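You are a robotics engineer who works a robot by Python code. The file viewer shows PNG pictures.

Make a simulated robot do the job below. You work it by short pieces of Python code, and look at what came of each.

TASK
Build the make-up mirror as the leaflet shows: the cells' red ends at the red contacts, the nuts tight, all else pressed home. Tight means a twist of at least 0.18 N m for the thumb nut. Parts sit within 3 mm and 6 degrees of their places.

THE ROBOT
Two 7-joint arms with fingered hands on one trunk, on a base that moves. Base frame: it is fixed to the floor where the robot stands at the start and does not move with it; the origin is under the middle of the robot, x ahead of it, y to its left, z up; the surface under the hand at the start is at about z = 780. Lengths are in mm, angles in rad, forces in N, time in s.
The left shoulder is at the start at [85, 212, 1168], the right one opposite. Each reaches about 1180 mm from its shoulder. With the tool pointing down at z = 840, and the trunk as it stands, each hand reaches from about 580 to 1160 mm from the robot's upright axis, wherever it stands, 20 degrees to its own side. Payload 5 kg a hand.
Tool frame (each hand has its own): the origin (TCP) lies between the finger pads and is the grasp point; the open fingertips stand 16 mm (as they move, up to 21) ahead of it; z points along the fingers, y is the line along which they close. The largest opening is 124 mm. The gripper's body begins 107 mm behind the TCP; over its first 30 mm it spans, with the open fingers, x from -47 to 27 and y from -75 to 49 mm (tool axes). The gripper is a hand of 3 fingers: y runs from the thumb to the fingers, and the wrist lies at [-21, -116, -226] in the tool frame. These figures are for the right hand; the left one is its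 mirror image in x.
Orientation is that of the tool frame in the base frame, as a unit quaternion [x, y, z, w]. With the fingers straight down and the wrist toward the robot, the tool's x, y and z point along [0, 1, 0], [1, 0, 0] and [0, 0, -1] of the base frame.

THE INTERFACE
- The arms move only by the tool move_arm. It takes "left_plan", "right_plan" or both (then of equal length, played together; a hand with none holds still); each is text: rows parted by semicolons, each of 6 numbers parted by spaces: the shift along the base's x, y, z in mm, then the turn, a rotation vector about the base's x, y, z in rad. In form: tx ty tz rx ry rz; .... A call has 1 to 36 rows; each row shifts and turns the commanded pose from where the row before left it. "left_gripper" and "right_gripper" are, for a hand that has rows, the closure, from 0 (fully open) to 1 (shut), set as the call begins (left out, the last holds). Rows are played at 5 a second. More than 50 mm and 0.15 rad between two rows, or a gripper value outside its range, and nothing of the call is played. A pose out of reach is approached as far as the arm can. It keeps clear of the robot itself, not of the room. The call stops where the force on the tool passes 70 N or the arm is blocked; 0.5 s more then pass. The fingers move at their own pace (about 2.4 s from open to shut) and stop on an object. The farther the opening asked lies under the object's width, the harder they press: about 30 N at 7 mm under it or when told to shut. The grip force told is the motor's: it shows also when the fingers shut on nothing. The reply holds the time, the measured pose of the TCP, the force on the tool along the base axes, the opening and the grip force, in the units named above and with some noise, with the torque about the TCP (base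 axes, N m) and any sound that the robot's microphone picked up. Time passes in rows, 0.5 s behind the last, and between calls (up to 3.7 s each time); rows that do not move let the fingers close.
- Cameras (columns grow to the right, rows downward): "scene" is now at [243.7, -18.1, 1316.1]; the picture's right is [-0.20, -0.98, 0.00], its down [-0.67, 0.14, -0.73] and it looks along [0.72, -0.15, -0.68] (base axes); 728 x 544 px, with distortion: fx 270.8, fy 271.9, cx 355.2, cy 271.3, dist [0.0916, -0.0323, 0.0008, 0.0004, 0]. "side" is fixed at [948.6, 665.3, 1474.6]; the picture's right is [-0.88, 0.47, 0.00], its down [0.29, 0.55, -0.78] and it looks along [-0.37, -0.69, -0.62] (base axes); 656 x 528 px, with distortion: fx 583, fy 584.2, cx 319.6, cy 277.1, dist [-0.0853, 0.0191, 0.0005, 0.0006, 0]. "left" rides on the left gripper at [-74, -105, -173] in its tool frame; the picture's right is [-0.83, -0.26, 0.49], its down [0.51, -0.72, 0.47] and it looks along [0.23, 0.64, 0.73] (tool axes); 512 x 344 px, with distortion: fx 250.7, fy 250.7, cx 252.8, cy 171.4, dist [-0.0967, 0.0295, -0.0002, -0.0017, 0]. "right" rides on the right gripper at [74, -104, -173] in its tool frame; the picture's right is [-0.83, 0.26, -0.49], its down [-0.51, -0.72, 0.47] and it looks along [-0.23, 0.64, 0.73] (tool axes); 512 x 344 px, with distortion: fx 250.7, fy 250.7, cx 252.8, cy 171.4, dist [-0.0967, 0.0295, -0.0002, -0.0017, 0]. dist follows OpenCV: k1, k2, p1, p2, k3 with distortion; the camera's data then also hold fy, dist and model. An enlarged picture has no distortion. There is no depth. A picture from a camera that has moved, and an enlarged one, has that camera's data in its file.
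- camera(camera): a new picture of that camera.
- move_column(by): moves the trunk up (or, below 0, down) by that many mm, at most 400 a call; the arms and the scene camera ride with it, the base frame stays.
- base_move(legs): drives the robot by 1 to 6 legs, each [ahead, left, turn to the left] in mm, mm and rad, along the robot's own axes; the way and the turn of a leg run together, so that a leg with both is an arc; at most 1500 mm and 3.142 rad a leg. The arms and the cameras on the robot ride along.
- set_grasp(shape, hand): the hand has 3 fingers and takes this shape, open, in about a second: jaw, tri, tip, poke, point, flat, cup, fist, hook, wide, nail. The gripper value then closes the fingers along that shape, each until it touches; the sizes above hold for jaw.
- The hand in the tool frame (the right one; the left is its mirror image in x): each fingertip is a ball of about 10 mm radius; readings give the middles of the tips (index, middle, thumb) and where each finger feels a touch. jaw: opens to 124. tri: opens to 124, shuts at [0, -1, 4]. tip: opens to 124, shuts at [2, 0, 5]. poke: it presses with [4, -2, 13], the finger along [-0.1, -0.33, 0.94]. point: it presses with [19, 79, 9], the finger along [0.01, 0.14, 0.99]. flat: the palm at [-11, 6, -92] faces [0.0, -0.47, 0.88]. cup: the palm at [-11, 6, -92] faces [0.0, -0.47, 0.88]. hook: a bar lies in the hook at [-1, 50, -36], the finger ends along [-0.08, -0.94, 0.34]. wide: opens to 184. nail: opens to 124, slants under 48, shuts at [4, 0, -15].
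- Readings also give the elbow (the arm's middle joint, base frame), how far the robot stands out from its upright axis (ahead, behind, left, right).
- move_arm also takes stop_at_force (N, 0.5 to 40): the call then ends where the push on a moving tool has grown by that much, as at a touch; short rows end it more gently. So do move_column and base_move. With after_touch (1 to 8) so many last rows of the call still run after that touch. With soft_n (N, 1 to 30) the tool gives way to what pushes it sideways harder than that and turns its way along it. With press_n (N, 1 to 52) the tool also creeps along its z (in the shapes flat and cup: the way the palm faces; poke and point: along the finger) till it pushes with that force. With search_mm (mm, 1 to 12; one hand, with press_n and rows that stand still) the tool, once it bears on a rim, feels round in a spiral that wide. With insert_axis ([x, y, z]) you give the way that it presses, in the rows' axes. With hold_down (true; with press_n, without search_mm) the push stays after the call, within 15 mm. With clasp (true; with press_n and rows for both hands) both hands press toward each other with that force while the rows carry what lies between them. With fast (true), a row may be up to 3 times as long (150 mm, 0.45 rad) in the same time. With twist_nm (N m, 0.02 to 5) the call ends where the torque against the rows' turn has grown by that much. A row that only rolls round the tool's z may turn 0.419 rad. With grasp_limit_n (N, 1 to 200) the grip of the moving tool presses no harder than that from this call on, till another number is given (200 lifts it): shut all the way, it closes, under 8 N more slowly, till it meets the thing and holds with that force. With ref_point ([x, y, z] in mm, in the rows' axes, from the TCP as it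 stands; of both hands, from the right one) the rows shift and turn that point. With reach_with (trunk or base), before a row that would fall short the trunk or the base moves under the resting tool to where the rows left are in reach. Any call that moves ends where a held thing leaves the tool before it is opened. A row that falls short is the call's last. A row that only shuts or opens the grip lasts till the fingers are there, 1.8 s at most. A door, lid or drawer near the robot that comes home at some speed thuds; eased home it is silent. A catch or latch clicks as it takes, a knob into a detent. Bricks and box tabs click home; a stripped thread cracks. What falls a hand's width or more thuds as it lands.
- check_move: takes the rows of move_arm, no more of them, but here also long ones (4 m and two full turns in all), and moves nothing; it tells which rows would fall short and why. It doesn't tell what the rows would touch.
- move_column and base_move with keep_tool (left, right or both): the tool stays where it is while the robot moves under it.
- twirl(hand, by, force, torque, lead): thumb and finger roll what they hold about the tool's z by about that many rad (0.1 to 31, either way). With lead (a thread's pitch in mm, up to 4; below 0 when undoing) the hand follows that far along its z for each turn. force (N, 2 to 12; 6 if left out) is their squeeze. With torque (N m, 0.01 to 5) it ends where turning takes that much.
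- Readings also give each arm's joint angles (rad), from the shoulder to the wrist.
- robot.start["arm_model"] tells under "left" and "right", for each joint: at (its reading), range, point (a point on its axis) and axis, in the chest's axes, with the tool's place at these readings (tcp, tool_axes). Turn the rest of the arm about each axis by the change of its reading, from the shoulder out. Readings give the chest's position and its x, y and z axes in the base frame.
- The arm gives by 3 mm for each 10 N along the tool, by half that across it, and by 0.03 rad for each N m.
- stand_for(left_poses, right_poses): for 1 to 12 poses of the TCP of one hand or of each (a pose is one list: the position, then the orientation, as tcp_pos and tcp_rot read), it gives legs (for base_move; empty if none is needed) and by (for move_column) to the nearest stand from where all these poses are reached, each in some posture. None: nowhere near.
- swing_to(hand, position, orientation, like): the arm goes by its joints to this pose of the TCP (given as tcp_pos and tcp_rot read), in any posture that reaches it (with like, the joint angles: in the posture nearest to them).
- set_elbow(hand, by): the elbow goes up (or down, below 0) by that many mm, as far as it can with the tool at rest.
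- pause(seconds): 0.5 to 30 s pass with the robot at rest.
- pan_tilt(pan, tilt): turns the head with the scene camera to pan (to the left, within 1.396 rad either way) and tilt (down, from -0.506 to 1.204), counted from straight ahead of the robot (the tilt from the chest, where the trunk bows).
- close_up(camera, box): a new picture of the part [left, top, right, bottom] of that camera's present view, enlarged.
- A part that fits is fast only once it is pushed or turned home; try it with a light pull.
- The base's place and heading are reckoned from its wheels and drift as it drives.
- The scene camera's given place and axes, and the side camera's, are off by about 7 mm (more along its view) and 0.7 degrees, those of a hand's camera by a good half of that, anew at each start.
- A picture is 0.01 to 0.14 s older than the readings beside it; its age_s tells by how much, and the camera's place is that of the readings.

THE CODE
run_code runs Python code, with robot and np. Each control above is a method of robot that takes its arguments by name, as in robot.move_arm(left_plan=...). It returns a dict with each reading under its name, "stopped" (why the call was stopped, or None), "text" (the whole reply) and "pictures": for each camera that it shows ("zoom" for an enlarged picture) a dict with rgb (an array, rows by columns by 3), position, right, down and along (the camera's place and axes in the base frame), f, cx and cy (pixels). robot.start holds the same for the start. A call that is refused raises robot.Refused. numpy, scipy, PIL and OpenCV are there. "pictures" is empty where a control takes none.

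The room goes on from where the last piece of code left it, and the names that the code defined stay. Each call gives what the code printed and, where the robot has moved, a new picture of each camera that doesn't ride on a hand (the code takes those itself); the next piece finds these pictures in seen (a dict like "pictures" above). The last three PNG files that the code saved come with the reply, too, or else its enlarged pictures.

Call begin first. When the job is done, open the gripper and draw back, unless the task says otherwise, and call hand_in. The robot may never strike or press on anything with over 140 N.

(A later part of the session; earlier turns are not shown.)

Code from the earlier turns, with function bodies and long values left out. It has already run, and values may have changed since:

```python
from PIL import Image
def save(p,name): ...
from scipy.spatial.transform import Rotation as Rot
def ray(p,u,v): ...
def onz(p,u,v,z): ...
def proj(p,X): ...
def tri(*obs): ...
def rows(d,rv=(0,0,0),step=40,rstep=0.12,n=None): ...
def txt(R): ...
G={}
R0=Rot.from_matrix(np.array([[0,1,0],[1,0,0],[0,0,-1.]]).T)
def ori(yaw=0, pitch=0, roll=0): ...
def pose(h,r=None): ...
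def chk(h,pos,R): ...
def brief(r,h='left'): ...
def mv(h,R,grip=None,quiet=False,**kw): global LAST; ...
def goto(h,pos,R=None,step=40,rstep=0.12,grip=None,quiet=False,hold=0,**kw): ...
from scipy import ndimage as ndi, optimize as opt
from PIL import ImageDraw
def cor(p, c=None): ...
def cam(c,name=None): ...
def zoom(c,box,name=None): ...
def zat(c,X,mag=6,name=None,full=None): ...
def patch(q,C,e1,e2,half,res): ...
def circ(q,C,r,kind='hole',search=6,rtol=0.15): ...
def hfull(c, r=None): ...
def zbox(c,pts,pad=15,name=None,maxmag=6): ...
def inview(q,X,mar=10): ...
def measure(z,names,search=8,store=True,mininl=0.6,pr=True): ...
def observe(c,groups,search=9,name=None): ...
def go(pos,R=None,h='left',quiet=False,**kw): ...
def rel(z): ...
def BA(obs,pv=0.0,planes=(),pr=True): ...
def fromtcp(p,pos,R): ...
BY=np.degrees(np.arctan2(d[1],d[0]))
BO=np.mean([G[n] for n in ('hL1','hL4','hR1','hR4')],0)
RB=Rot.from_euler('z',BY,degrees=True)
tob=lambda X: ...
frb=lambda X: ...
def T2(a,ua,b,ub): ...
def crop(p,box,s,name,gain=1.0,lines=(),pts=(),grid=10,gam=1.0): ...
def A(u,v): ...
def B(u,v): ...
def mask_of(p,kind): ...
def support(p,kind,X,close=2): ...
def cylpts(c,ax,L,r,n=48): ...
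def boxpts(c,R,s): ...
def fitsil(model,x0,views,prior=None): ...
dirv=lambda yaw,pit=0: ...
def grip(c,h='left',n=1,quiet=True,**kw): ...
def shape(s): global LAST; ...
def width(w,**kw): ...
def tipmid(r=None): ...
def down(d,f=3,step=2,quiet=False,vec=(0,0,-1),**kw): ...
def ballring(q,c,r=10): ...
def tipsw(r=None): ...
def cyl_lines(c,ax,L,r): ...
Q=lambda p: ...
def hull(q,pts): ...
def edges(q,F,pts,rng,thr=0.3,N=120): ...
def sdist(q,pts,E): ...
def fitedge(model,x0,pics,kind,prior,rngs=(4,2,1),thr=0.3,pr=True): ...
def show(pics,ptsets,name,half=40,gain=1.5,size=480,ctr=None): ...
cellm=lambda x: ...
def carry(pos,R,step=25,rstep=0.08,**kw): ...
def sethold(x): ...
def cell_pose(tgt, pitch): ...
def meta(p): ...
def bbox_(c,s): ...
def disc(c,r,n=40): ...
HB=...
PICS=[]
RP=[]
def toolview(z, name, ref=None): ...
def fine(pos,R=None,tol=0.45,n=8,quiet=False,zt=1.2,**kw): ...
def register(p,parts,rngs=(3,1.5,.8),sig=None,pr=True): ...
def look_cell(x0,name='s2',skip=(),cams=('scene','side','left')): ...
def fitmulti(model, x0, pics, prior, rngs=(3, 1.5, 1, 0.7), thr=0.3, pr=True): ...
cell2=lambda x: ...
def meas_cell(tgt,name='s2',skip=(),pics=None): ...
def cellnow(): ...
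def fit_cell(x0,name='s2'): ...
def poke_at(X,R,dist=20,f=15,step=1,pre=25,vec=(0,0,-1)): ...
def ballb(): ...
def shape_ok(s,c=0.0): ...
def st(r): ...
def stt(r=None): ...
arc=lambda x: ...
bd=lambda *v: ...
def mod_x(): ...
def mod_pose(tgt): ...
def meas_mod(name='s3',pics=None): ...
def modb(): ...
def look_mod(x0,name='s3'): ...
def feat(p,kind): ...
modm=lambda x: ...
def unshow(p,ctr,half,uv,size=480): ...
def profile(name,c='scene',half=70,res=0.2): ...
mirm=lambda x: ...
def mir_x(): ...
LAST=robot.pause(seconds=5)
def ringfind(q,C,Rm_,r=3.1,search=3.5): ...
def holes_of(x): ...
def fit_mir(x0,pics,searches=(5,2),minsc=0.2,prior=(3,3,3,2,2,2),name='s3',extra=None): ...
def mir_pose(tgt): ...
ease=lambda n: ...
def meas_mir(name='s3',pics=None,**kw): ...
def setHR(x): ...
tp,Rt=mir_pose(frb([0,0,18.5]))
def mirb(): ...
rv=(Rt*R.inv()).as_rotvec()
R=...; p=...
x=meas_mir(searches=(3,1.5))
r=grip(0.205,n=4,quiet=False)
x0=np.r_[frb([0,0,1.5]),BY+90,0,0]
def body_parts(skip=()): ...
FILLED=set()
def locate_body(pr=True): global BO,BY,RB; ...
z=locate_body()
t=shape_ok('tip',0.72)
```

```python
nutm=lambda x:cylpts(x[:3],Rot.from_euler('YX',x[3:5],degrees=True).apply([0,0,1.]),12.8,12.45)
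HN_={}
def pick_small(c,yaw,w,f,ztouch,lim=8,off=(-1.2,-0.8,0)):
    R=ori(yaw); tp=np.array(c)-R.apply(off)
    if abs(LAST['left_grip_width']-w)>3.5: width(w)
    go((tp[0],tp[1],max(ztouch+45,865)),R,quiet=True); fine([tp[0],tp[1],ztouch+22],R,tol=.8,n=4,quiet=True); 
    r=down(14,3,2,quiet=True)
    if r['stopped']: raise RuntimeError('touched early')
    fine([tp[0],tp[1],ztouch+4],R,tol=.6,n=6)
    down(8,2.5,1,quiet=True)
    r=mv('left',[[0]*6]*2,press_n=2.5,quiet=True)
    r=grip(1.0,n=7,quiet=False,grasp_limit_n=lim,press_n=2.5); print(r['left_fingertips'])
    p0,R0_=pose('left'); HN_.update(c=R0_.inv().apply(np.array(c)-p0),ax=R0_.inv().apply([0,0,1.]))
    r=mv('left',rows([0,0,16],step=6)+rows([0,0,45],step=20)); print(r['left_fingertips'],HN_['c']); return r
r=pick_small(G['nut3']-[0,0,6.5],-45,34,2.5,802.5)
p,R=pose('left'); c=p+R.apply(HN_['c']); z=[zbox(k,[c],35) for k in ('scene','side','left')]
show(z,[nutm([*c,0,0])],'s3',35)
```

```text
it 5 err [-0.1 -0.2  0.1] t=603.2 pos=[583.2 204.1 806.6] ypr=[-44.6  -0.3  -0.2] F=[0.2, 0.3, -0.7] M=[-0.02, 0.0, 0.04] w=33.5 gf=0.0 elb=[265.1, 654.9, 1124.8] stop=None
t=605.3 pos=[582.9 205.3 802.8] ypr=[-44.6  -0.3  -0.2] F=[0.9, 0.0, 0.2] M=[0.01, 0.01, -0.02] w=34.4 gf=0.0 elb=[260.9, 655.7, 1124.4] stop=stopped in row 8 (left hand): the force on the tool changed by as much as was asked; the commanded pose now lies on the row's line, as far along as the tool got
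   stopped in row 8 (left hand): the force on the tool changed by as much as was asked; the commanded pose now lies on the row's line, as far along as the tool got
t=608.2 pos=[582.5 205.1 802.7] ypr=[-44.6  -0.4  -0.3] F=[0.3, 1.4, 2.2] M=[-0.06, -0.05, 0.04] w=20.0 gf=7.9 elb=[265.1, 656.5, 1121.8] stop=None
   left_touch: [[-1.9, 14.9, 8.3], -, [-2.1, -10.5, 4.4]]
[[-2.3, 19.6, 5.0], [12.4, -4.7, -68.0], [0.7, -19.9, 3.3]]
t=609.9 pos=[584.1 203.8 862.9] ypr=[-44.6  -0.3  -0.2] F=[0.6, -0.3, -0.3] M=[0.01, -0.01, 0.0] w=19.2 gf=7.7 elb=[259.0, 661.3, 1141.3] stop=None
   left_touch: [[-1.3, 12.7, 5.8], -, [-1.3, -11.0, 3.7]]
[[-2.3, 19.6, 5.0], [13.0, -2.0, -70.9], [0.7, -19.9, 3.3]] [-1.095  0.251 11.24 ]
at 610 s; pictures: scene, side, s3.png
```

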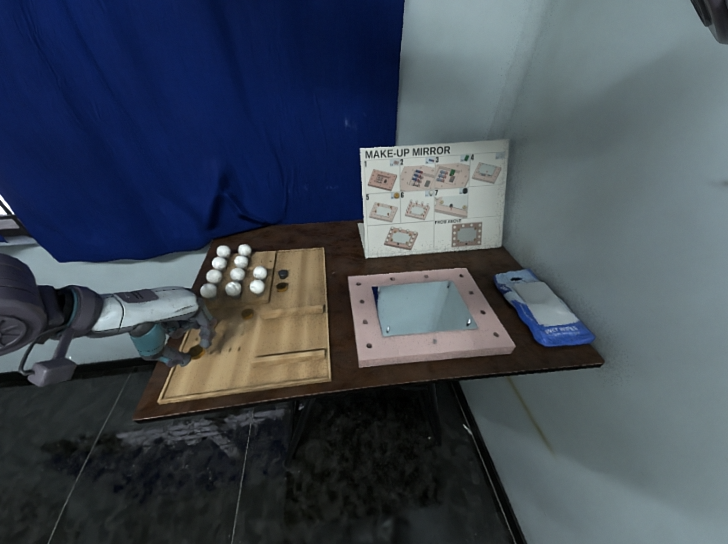

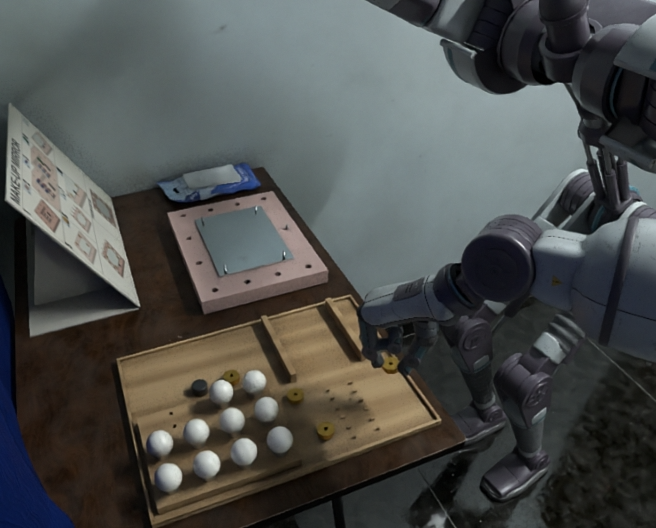

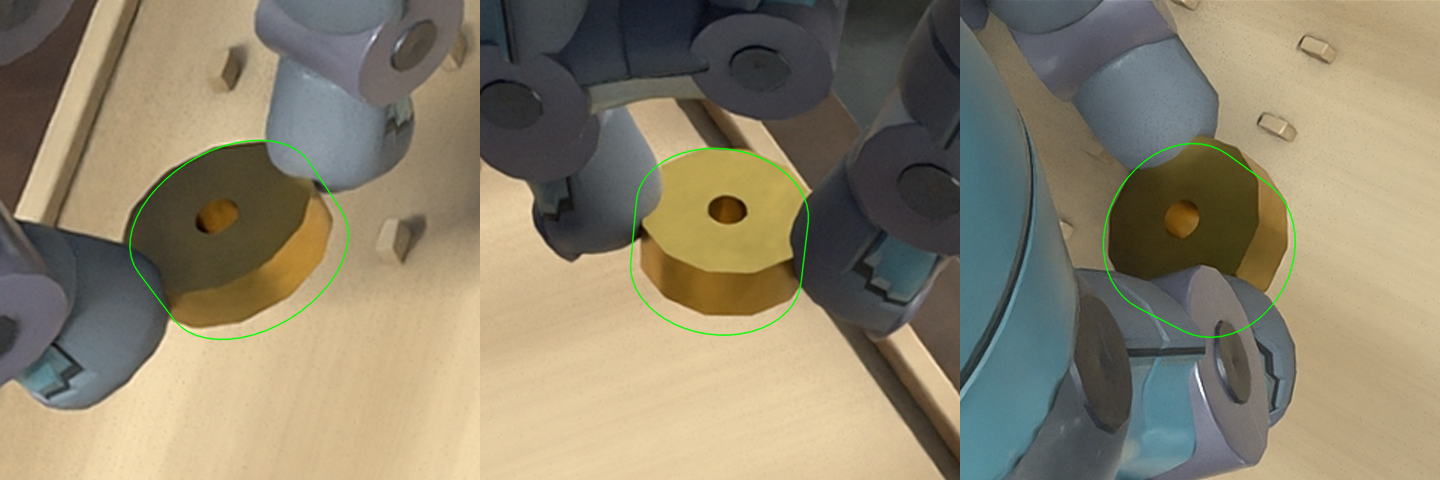

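```python
xx=fitmulti(lambda x:[(cylpts(x[:3],Rot.from_euler('YX',x[3:5],degrees=True).apply([0,0,1.]),x[5],x[6]),'nut',1)],[*c+[0,0,2],0,0,9,12.4],z[:2],[2,2,2,3,3,2,1]); print(xx)
NH=9.0
nutm=lambda x:cylpts(x[:3],Rot.from_euler('YX',x[3:5],degrees=True).apply([0,0,1.]),NH,12.3)
def nutparts(x):
    ax=Rot.from_euler('YX',x[3:5],degrees=True).apply([0,0,1.]); return [(nutm(x),'nut',1),(cylpts(x[:3]+ax*NH/2,ax,0.01,2.6),'dark',0.4)]
def held_x():
    p,R=pose('left'); ax=R.apply(HN_['ax']); return np.r_[p+R.apply(HN_['c']),np.degrees(np.arctan2(ax[0],ax[2])),-np.degrees(np.arcsin(ax[1]))]
def set_held(x):
    p,R=pose('left'); HN_.update(c=R.inv().apply(x[:3]-p),ax=R.inv().apply(Rot.from_euler('YX',x[3:5],degrees=True).apply([0,0,1.])))
HN_['c']=R.inv().apply(xx[:3]-p); print(HN_)
def near_refs(X,k=3): return sorted([frb([*v,0]) for n,v in HB.items() if n not in FILLED],key=lambda a:np.linalg.norm(a-X))[:k]
def meas_nut(st,x0=None,name='s3',cams=('scene','side','left'),sethand=True):
    x0=held_x() if x0 is None else np.array(x0,float); S=frb([*st,10])
    pics=[zbox(k,[x0[:3],S]+(near_refs(S,2) if k!='left' else [a for a in near_refs(S,5) if inview(cor(hfull('left')),a,8)][:2]),18) for k in cams]; PICS[:]=pics
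    RP[:]=[register(a,body_parts(),pr=False) for a in pics]
    x=fitmulti(nutparts,x0,RP,[2,2,2,3,3],rngs=(3,2,1.2,.8),thr=.25); print('nut off stud',(tob(x[:3])-[*st,0]).round(2),'tilt',x[3:].round(1),'moved',(x-x0).round(1))
    if sethand: set_held(x)
    show(RP,[nutm(x),nutparts(x)[1][0],cylpts(frb([*st,9]),[0,0,1],12.5,2.5)],name,32); return x
st=(-58,89); Rn=ori(-45)
tp=frb([*st,27])-Rn.apply(HN_['c'])
carry(tp+[0,0,30],Rn,step=35); goto('left',tp,Rn,step=12)
SCN=[cam('scene')]; x=meas_nut(st)
```

```text
inliers [('scene', 0, 52, 56), ('side', 0, 80, 91)]
[582.959 203.443 854.068   1.913   1.134   9.132  12.247]
{'c': array([-1.019, -0.603,  8.833]), 'ax': array([-0.005,  0.007, -1.   ])}
t=613.0 pos=[ 579.7 -163.   876.1] ypr=[-45.2   0.    0. ] F=[-0.2, -0.7, -0.1] M=[0.03, 0.02, -0.05] w=19.9 gf=8.5 elb=[529.5, 375.8, 1100.7] stop=None
   left_touch: [[-1.2, 11.6, 5.7], -, [-1.3, -11.9, 4.6]]
t=614.0 pos=[ 580.4 -162.5  846.2] ypr=[-45.2   0.    0. ] F=[-0.1, -0.3, -0.5] M=[-0.01, 0.0, 0.01] w=19.9 gf=8.4 elb=[527.9, 378.4, 1085.5] stop=None
   left_touch: [[-0.9, 11.4, 4.8], -, [-1.1, -12.1, 4.0]]
   inliers [('scene', 0, 14, 50), ('scene', 1, 2, 26), ('side', 0, 73, 96), ('side', 1, 48, 48), ('left', 0, 53, 80), ('left', 1, 21, 43)]
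nut off stud [ 0.45 -0.81 26.91] tilt [0.4 2.1] moved [ 0.2 -2.  -0.4  0.4  1.6]
at 614 s; pictures: scene, side, s3.png
```

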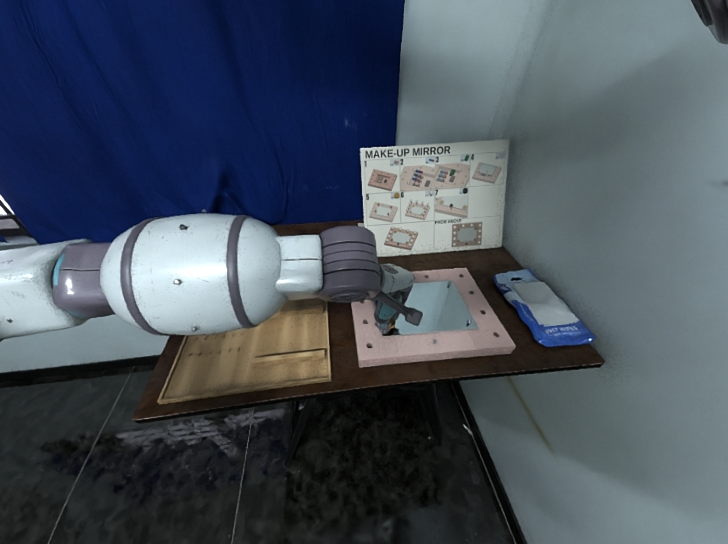

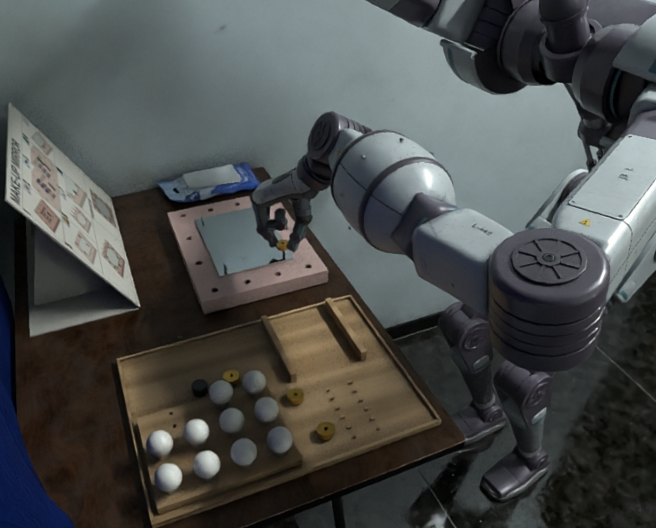

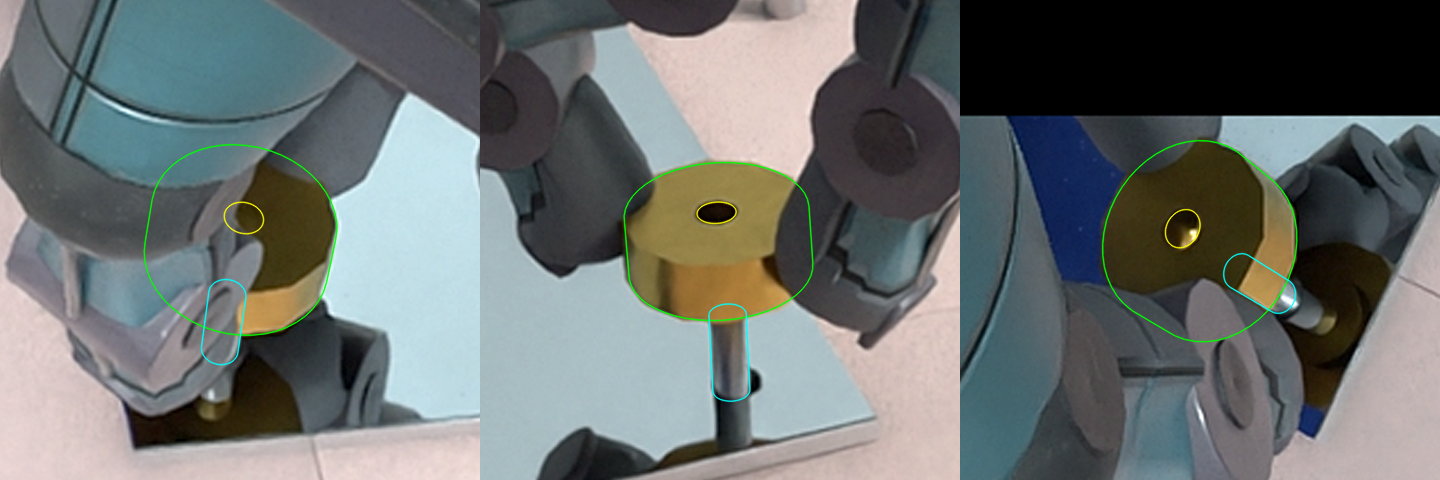

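```python
def heldb(st):
    b=tob(held_x()[:3])-[*st,0]; print('held off',b.round(1)); return b
tp=frb([*st,25.5])-Rn.apply(HN_['c']); fine(tp,Rn,tol=.5,n=6); heldb(st)
r=down(12,3,.6); heldb(st)
x=meas_nut(st)
```

```text
it 5 err [-0.4  0.   0.4] t=616.4 pos=[ 579.6 -161.6  845.2] ypr=[-44.6   0.    0. ] F=[0.3, 0.0, -0.9] M=[-0.01, 0.01, 0.02] w=19.9 gf=7.3 elb=[524.2, 375.5, 1084.2] stop=None
   left_touch: [[-2.0, 12.0, 4.6], -, [-2.4, -12.1, 3.7]]
held off [-0.4  0.  25.9]
t=620.5 pos=[ 580.5 -161.   835.3] ypr=[-44.6   0.    0. ] F=[-0.9, 0.6, -0.4] M=[0.03, 0.01, -0.01] w=19.4 gf=8.2 elb=[528.8, 375.1, 1073.6] stop=stopped in row 18 (left hand): the force on the tool changed by as much as was asked; the commanded pose now lies on the row's line, as far along as the tool got
   left_touch: [[-1.8, 11.8, 5.0], -, [-2.2, -12.1, 4.9]]
   stopped in row 18 (left hand): the force on the tool changed by as much as was asked; the commanded pose now lies on the row's line, as far along as the tool got
held off [ 0.4  0.7 16. ]
   inliers [('scene', 0, 22, 34), ('scene', 1, 22, 40), ('side', 0, 57, 85), ('side', 1, 48, 48), ('left', 0, 38, 70), ('left', 1, 17, 22)]
nut off stud [-0.11 -0.23 15.49] tilt [0.5 0.7] moved [-0.6 -0.9 -0.5  0.1 -1.4]
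at 621 s; pictures: scene, side, s3.png
```

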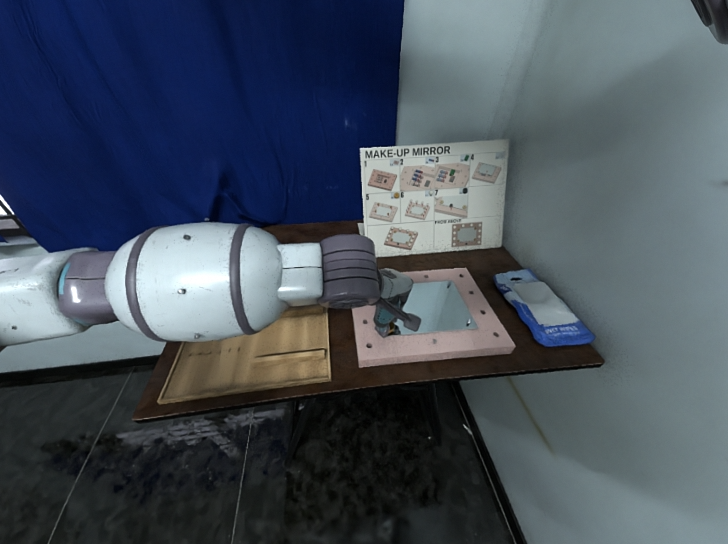

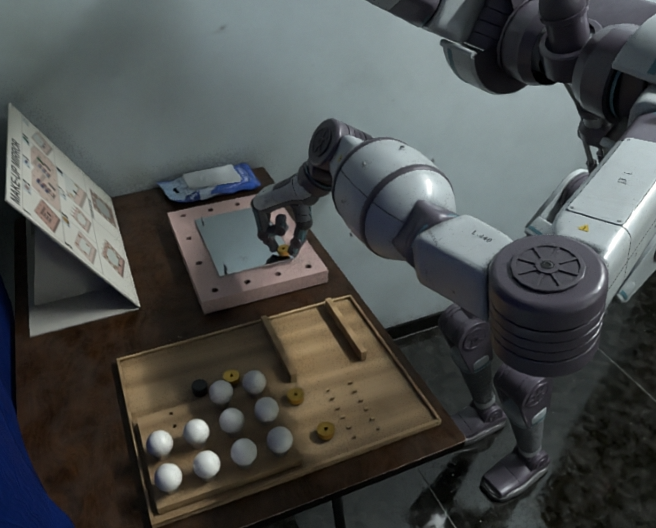

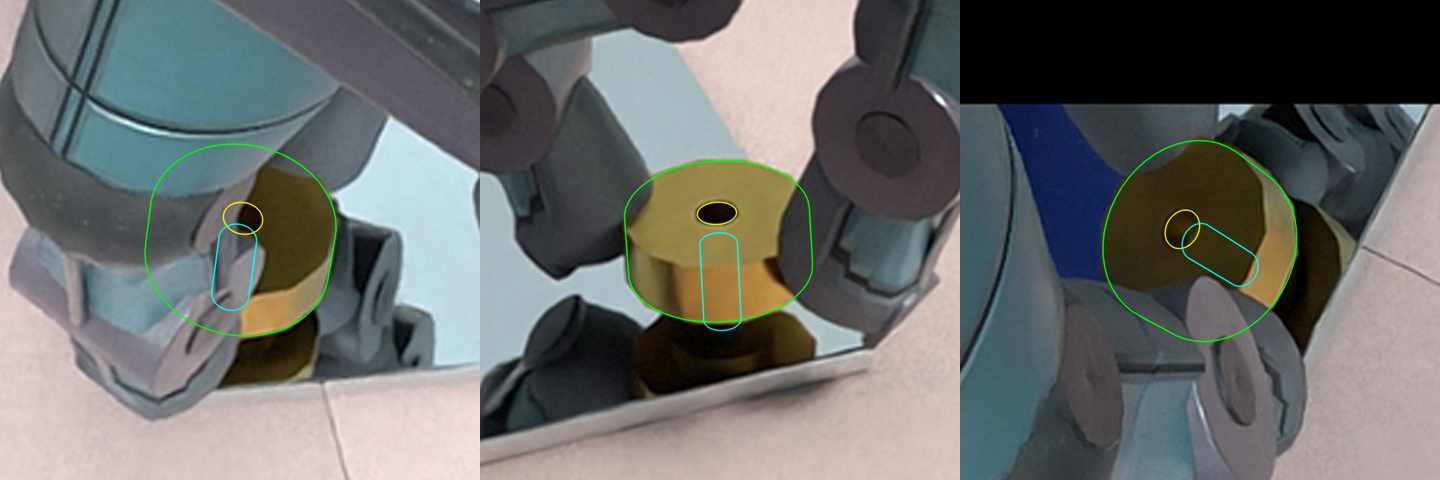

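```python
def twirl(**kw):
    global LAST
    LAST=robot.twirl(hand='left',**kw); brief(LAST); print(LAST['left_fingertips']); return LAST
r=twirl(by=6.28,force=6,torque=0.1,lead=1.0)
print([k for k in r if not k.startswith(('left_','right_'))])
x=meas_nut(st,[*frb([*st,14.5]),0,0],sethand=False)
```

```text
t=643.0 pos=[ 580.3 -161.2  834.5] ypr=[-45.1   0.1   0. ] F=[0.2, 0.4, 0.3] M=[0.02, 0.04, -0.03] w=27.3 gf=0.1 elb=[528.4, 377.4, 1074.9] stop=None
   fingers rolled: 6.248
   strokes: 11
[[-3.4, 24.5, 4.9], [13.1, -3.1, -61.4], [-0.3, -23.8, 4.2]]
['stopped', 'text', 'clock', 'trunk travel left (down, up)', 'robot x, y, heading', 'stands out', 'chest position', 'chest axes', 'head pan, tilt', 'fingers rolled', 'strokes', 'pictures']
   inliers [('scene', 0, 25, 49), ('scene', 1, 17, 45), ('side', 0, 88, 113), ('side', 1, 48, 48), ('left', 0, 59, 87), ('left', 1, 2, 7)]
nut off stud [-0.11 -0.36 14.22] tilt [-0.1 -0. ] moved [-0.1 -0.3 -0.3 -0.1 -0. ]
at 643 s; pictures: scene, side, s3.png
```

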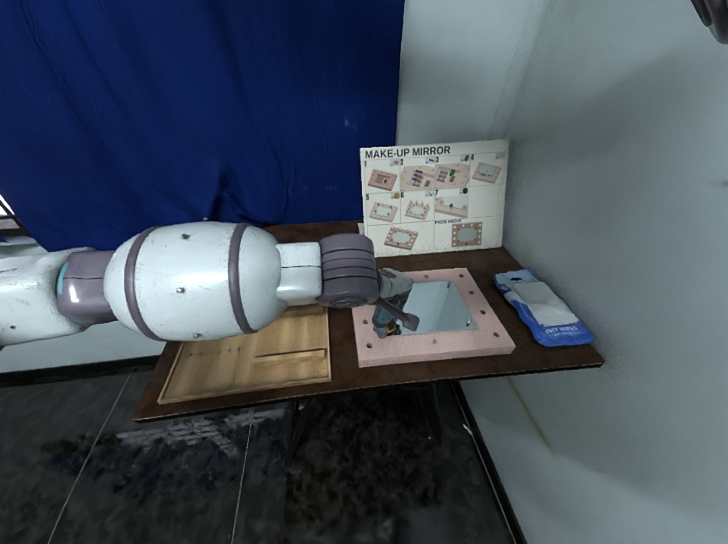

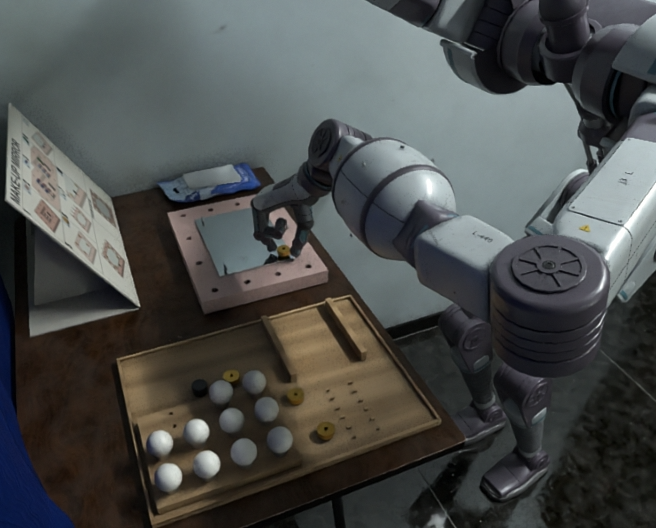

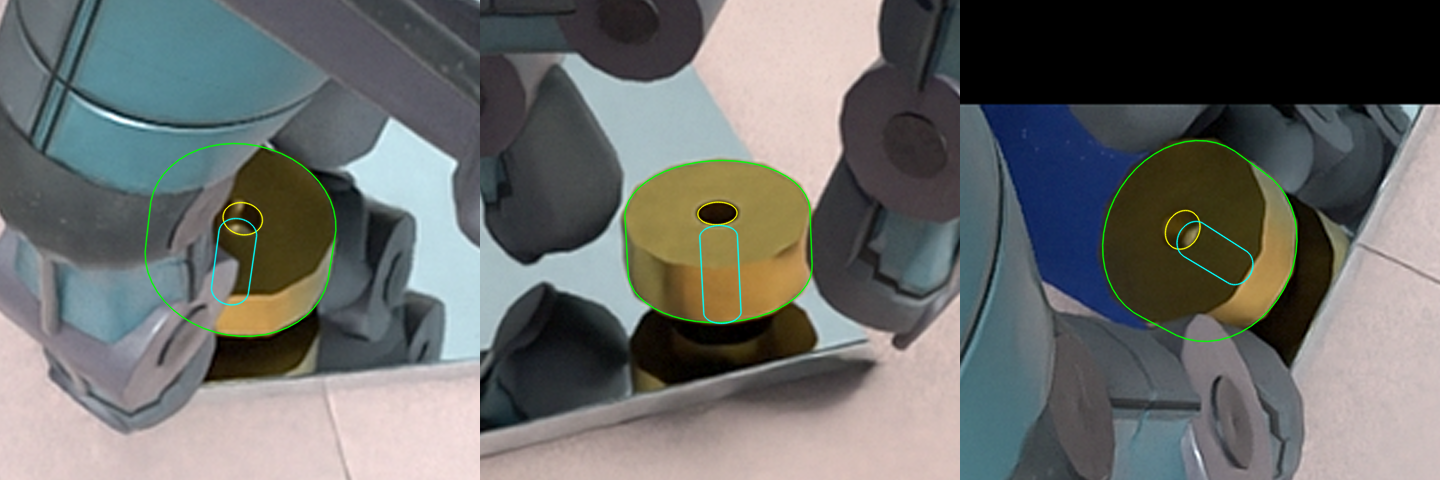

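```python
mv('left',rows([0,0,-1],n=1),quiet=True)
r=twirl(by=20,force=7,torque=0.1,lead=1.0)
x=meas_nut(st,[*frb([*st,12]),0,0],sethand=False)
```

```text
t=704.7 pos=[ 580.8 -161.   831.4] ypr=[-45.1   0.1   0. ] F=[0.1, -0.8, -0.6] M=[0.01, 0.05, 0.01] w=19.0 gf=0.0 elb=[524.7, 377.1, 1073.7] stop=None
   fingers rolled: 19.391
   strokes: 30
[[-10.9, 22.6, 5.3], [12.0, -3.7, -61.4], [9.3, -21.3, 3.9]]
   inliers [('scene', 0, 30, 45), ('scene', 1, 4, 12), ('side', 0, 63, 98), ('side', 1, 38, 48), ('left', 0, 63, 88), ('left', 1, 14, 19)]
nut off stud [-0.06 -0.43 12.07] tilt [-0.2 -0.1] moved [-0.1 -0.4  0.1 -0.2 -0.1]
at 705 s; pictures: scene, side, s3.png
```

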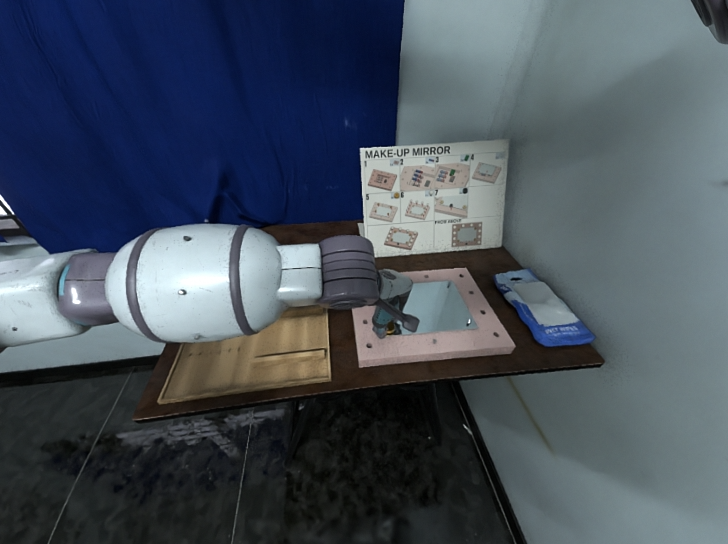

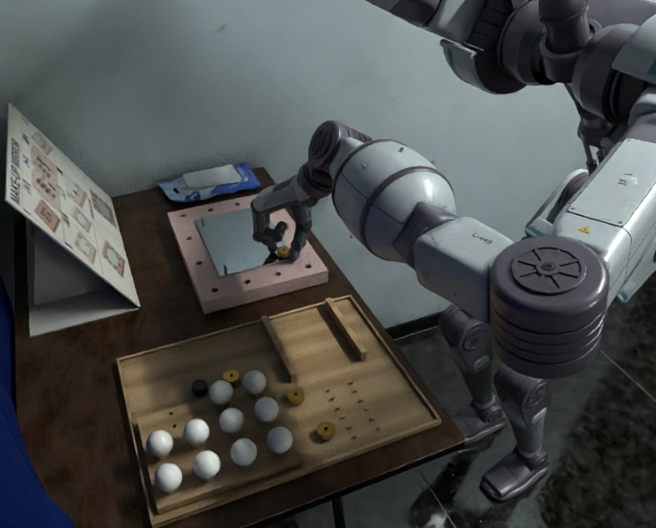

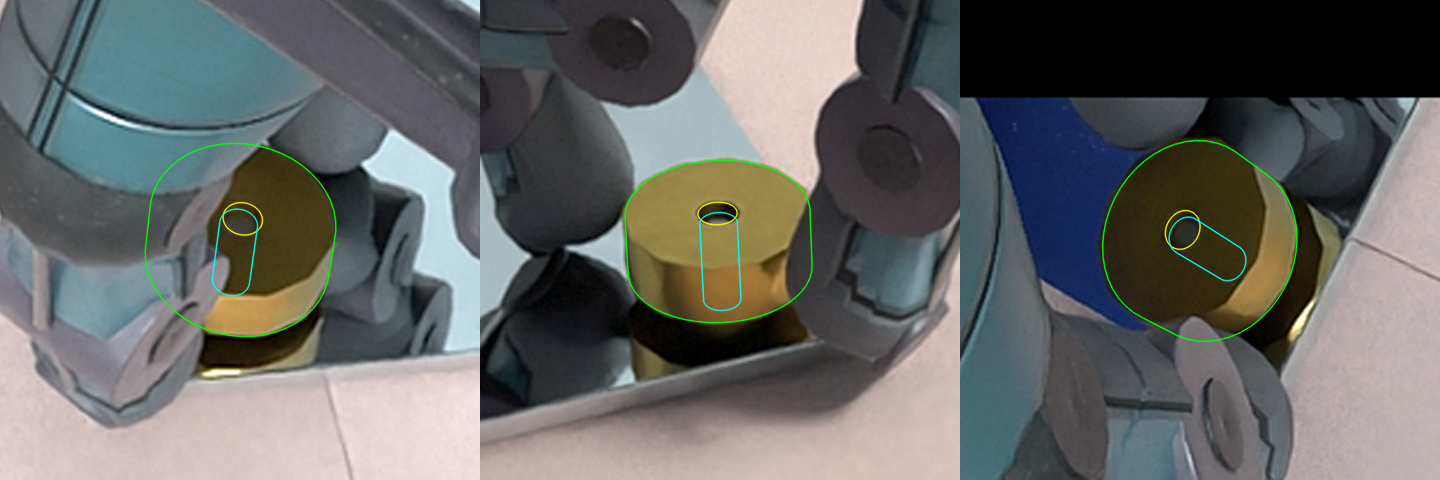

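```python
r=twirl(by=10,force=7,torque=0.1,lead=0.3)
x=meas_nut(st,[*frb([*st,11.6]),0,0],sethand=False)
```

```text
t=741.0 pos=[ 581.8 -160.6  834.9] ypr=[-45.1   0.1   0. ] F=[0.2, 0.6, 0.0] M=[-0.02, -0.03, 0.0] w=29.6 gf=0.0 elb=[525.6, 377.3, 1077.1] stop=None
   fingers rolled: 9.983
   strokes: 17
[[-3.4, 25.4, 4.7], [12.0, -3.7, -61.4], [1.5, -25.1, 2.7]]
   inliers [('scene', 0, 26, 46), ('scene', 1, 12, 12), ('side', 0, 75, 107), ('side', 1, 38, 48), ('left', 0, 58, 87), ('left', 1, 16, 28)]
nut off stud [-0.09 -0.38 12.08] tilt [0.1 0.1] moved [-0.1 -0.4  0.5  0.1  0.1]
at 741 s; pictures: scene, side, s3.png
```

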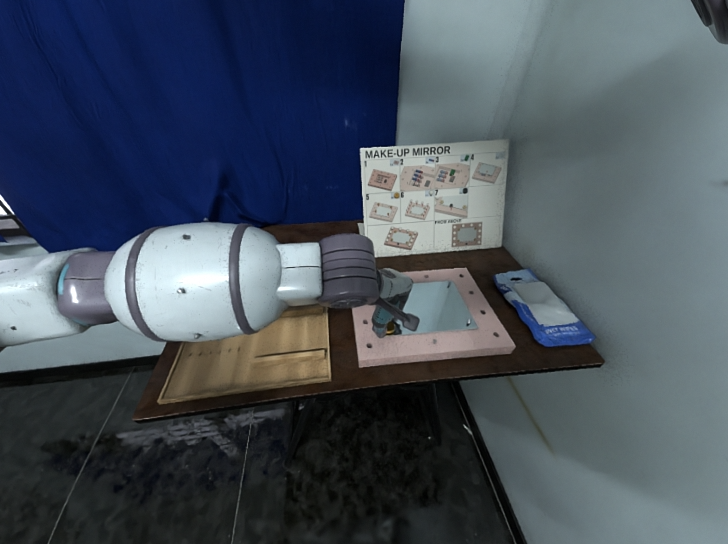

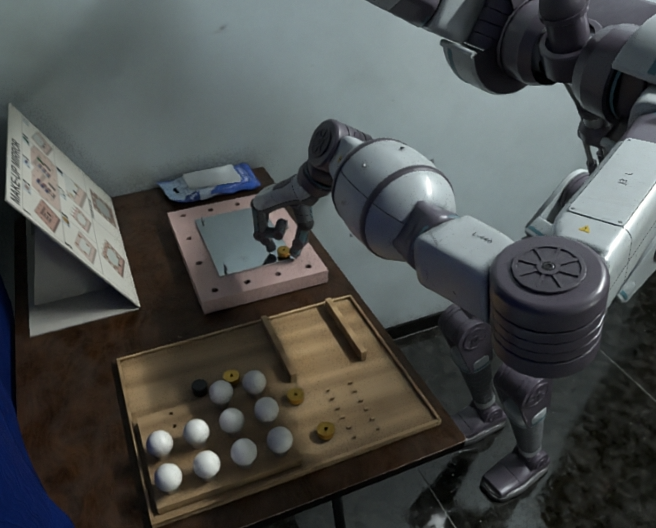

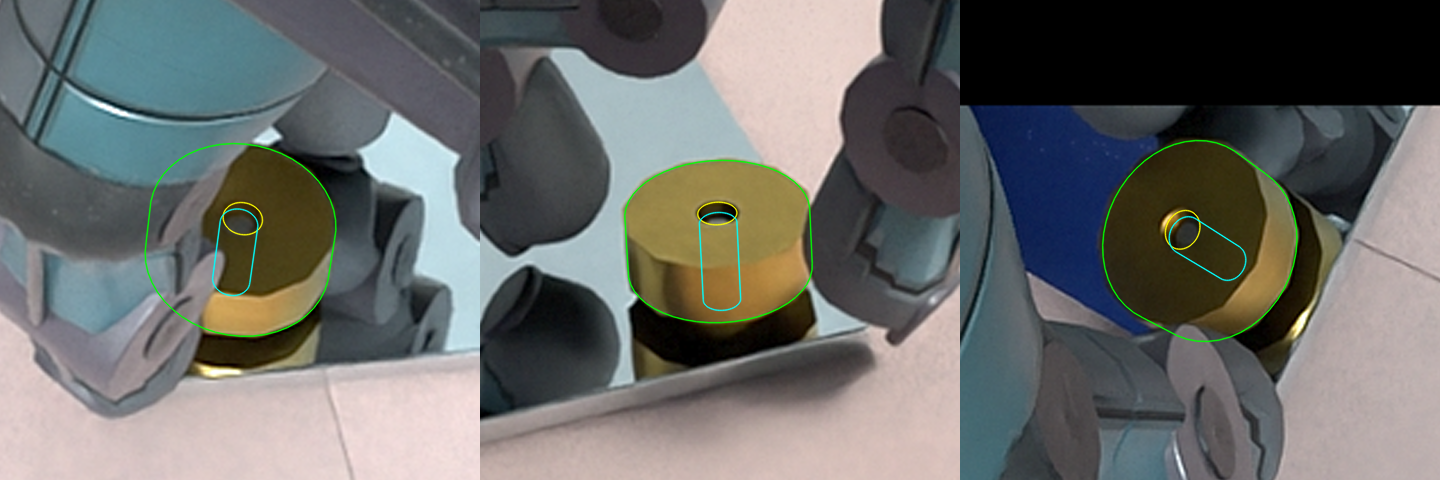

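```python
def grip_nut(st,yaw,lim=25):
    R=ori(yaw); tp=frb([*st,0])-R.apply([-1.2,-0.6,0])
    width(33); p,_=pose('left')
    fine([tp[0],tp[1],max(p[2],835)],R,tol=.6,n=6,zt=2,quiet=True)
    down(8,2.5,.8,quiet=True)
    r=grip(1.0,n=6,quiet=True,grasp_limit_n=8); r=grip(1.0,n=4,quiet=False,grasp_limit_n=lim); print(r['left_fingertips'])
    return r
def turn(st,ang,tw,step=0.04,hold=3):
    p,R=pose('left'); ref=frb([*st,0])-p; ref[2]=0
    r=mv('left',rows([0,0,0],[0,0,-ang],rstep=step),twist_nm=tw,ref_point=list(map(float,ref)))
    if hold: r=mv('left',[[0]*6]*hold); print(r['left_fingertips'])
    return r
grip_nut(st,-15)
turn(st,0.6,0.15)
x=meas_nut(st,[*frb([*st,12]),0,0],sethand=False)
```

```text
t=747.9 pos=[ 579.2 -162.8  831. ] ypr=[-15.    0.1  -0.1] F=[-1.0, 0.2, 1.1] M=[-0.01, 0.02, 0.02] w=32.6 gf=0.0 elb=[532.8, 327.7, 1048.1] stop=stopped in row 8 (left hand): the force on the tool changed by as much as was asked; the commanded pose now lies on the row's line, as far along as the tool got
   left_touch: [[-4.9, 28.4, 17.5], -, -]
   stopped in row 8 (left hand): the force on the tool changed by as much as was asked; the commanded pose now lies on the row's line, as far along as the tool got
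t=750.6 pos=[ 579.6 -160.6  832.1] ypr=[-15.    0.1  -0.1] F=[-0.3, 3.0, 1.3] M=[0.04, 0.0, 0.05] w=18.7 gf=25.1 elb=[532.8, 327.7, 1048.1] stop=None
   left_touch: [[-4.2, 10.7, 5.9], -, [-2.4, -12.3, 4.2]]
[[-6.5, 17.4, 5.7], [13.2, -2.7, -69.8], [-0.8, -19.8, 4.1]]
t=756.3 pos=[ 581.6 -162.7  831.9] ypr=[-48.9  -0.1   0.5] F=[0.3, 4.2, 2.3] M=[0.05, 0.01, 0.25] w=18.1 gf=25.1 elb=[523.6, 380.0, 1076.3] stop=None
   left_touch: [[-6.0, 11.7, 5.4], -, [-3.1, -13.0, 4.0]]
t=756.9 pos=[ 581.5 -162.7  831.9] ypr=[-48.9  -0.    0.4] F=[1.0, 4.1, 1.4] M=[0.02, 0.02, 0.26] w=18.1 gf=25.2 elb=[523.6, 380.0, 1076.3] stop=None
   left_touch: [[-6.3, 11.0, 4.5], -, [-2.8, -13.0, 3.5]]
[[-4.8, 18.8, 4.6], [12.2, -3.5, -71.8], [-3.8, -20.1, 3.3]]
   inliers [('scene', 0, 7, 32), ('scene', 1, 22, 26), ('side', 0, 34, 75), ('side', 1, 38, 48), ('left', 0, 33, 56), ('left', 1, 16, 23)]
nut off stud [ 0.03 -0.3  12.12] tilt [-0.6 -0. ] moved [ 0.  -0.3  0.1 -0.6 -0. ]
at 757 s; pictures: scene, side, s3.png
```

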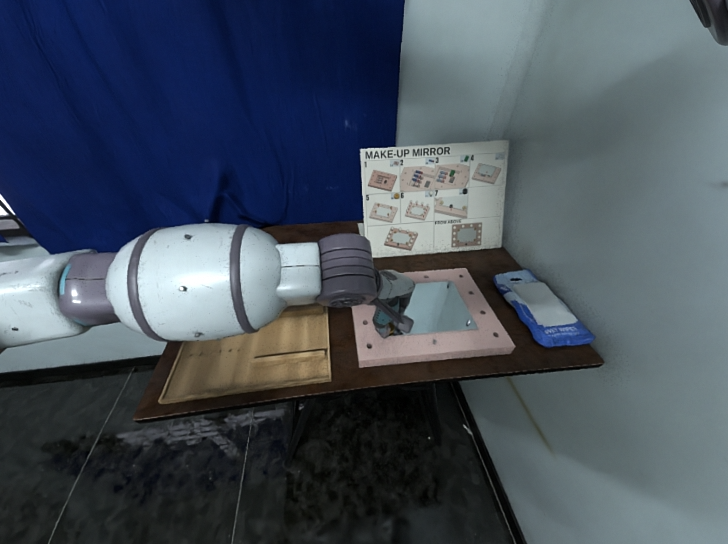

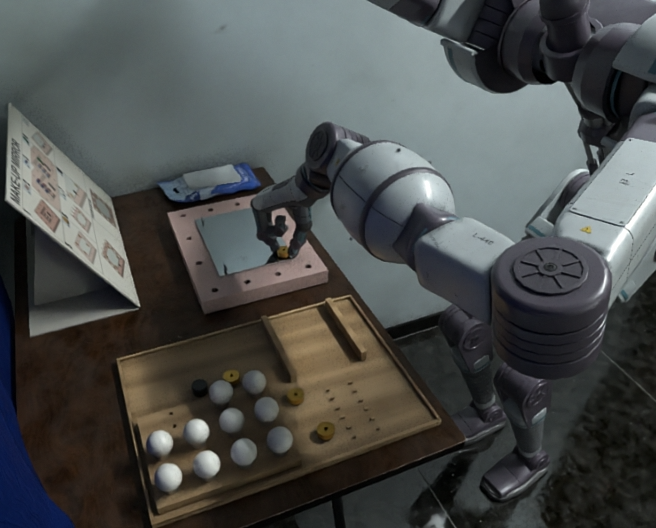

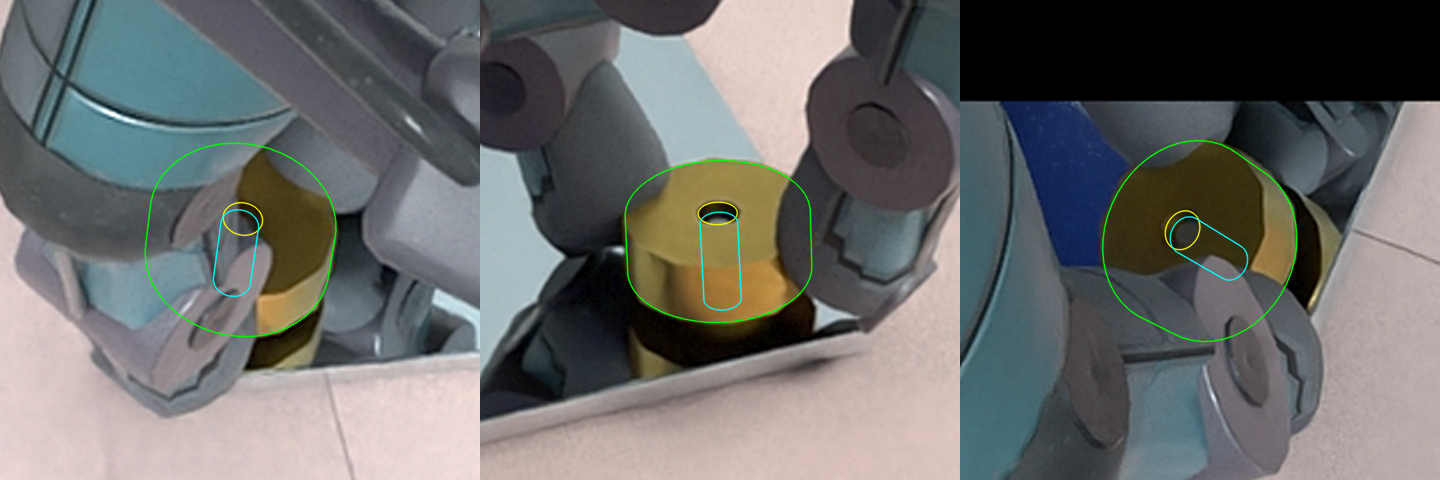

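```python
def nut_torque(st,sec=1.0):
    global LAST
    LAST=robot.pause(seconds=sec); p,R=pose('left'); F=np.array(LAST['left_ft_force']); d=(frb([*st,0])-p)/1000
    T=LAST['left_moment'][2]-(d[0]*F[1]-d[1]*F[0]); print('torque about stud %.3f'%T,'F',F,'z',p[2],'yaw %.1f'%(R*R0.inv()).as_euler('ZYX',degrees=True)[0],LAST.get('left_touch')); return T
nut_torque(st); nut_torque(st)
mv('left',rows([0,0,1.3],n=2),quiet=True); nut_torque(st); nut_torque(st)
```

```text
torque about stud 0.287 F [1.4 3.7 1.7] z 831.9 yaw -48.9 [[-5.9, 11.0, 5.2], None, [-2.5, -13.0, 3.5]]
torque about stud 0.260 F [0.9 4.5 2.7] z 831.9 yaw -48.9 [[-6.2, 11.3, 5.4], None, [-3.6, -12.8, 4.1]]
torque about stud 0.266 F [0.3 2.8 0.6] z 832.1 yaw -48.9 [[-6.4, 11.9, 4.9], None, [-2.8, -13.4, 4.8]]
torque about stud 0.217 F [0.  3.1 0.3] z 832.1 yaw -48.9 [[-5.9, 11.6, 5.5], None, [-3.3, -12.9, 5.7]]
at 762 s; pictures: scene, side
```

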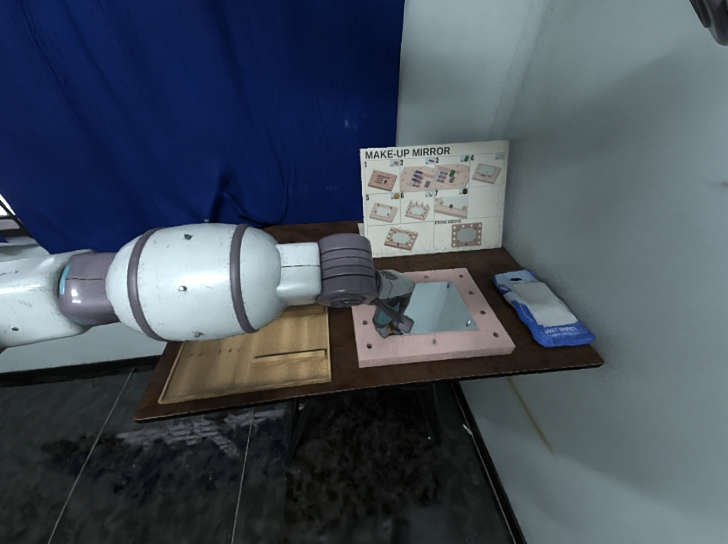

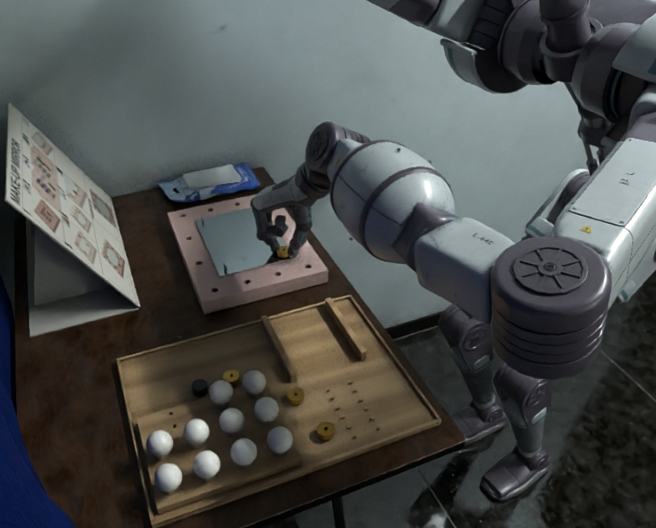

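```python
width(34,quiet=False)
mv('left',rows([0,0,20],step=7)+rows([0,0,50],step=25))
go((600,-60,950),ori(-70))
SCN=[cam('scene')]
z=[zbox('scene',[G['nut1'],G['nut2'],G['nut4'],G['knob']],50),zbox('side',[G['nut1'],G['nut2'],G['nut4'],G['knob']],50)]
im,a=patch(cor(z[1]),np.array([750,130,800.]),np.array([0,-1.,0]),np.array([-1.,0,0]),130,.35)
def topview(p,c,half,res,name):
    im,a=patch(Q(p),np.array(c,float),np.array([0,-1.,0]),np.array([-1.,0,0]),half,res); I=Image.fromarray(np.clip(im*1.4,0,255).astype(np.uint8)); D=ImageDraw.Draw(I)
    for k in range(-half+half%20,half,20):
        x=(k+half)/res; D.line([(x,0),(x,10)],fill='yellow'); D.text((x+2,10),str(int(c[1]-k)),fill='yellow'); D.line([(0,x),(10,x)],fill='yellow'); D.text((12,x-5),str(int(c[0]-k)),fill='yellow')
    I.save(name+'.png')
topview(z[1],[740,120,806],130,.35,'a')
```

```text
t=762.9 pos=[ 580.8 -164.   831.8] ypr=[-49.4  -0.1   0.5] F=[0.7, 0.7, -0.5] M=[0.01, 0.02, 0.01] w=33.5 gf=0.0 elb=[522.9, 379.9, 1075.5] stop=None
t=764.3 pos=[ 581.1 -164.4  904.3] ypr=[-49.4  -0.2   0.5] F=[0.0, 0.4, 1.3] M=[-0.01, -0.01, -0.01] w=33.0 gf=0.0 elb=[531.4, 376.9, 1117.9] stop=None
t=766.2 pos=[598.9 -59.9 949.8] ypr=[-69.9   0.   -0.1] F=[0.9, 0.0, 0.4] M=[0.01, 0.02, 0.02] w=33.0 gf=0.1 elb=[475.9, 488.2, 1148.0] stop=None
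at 766 s; pictures: scene, side, a.png
```

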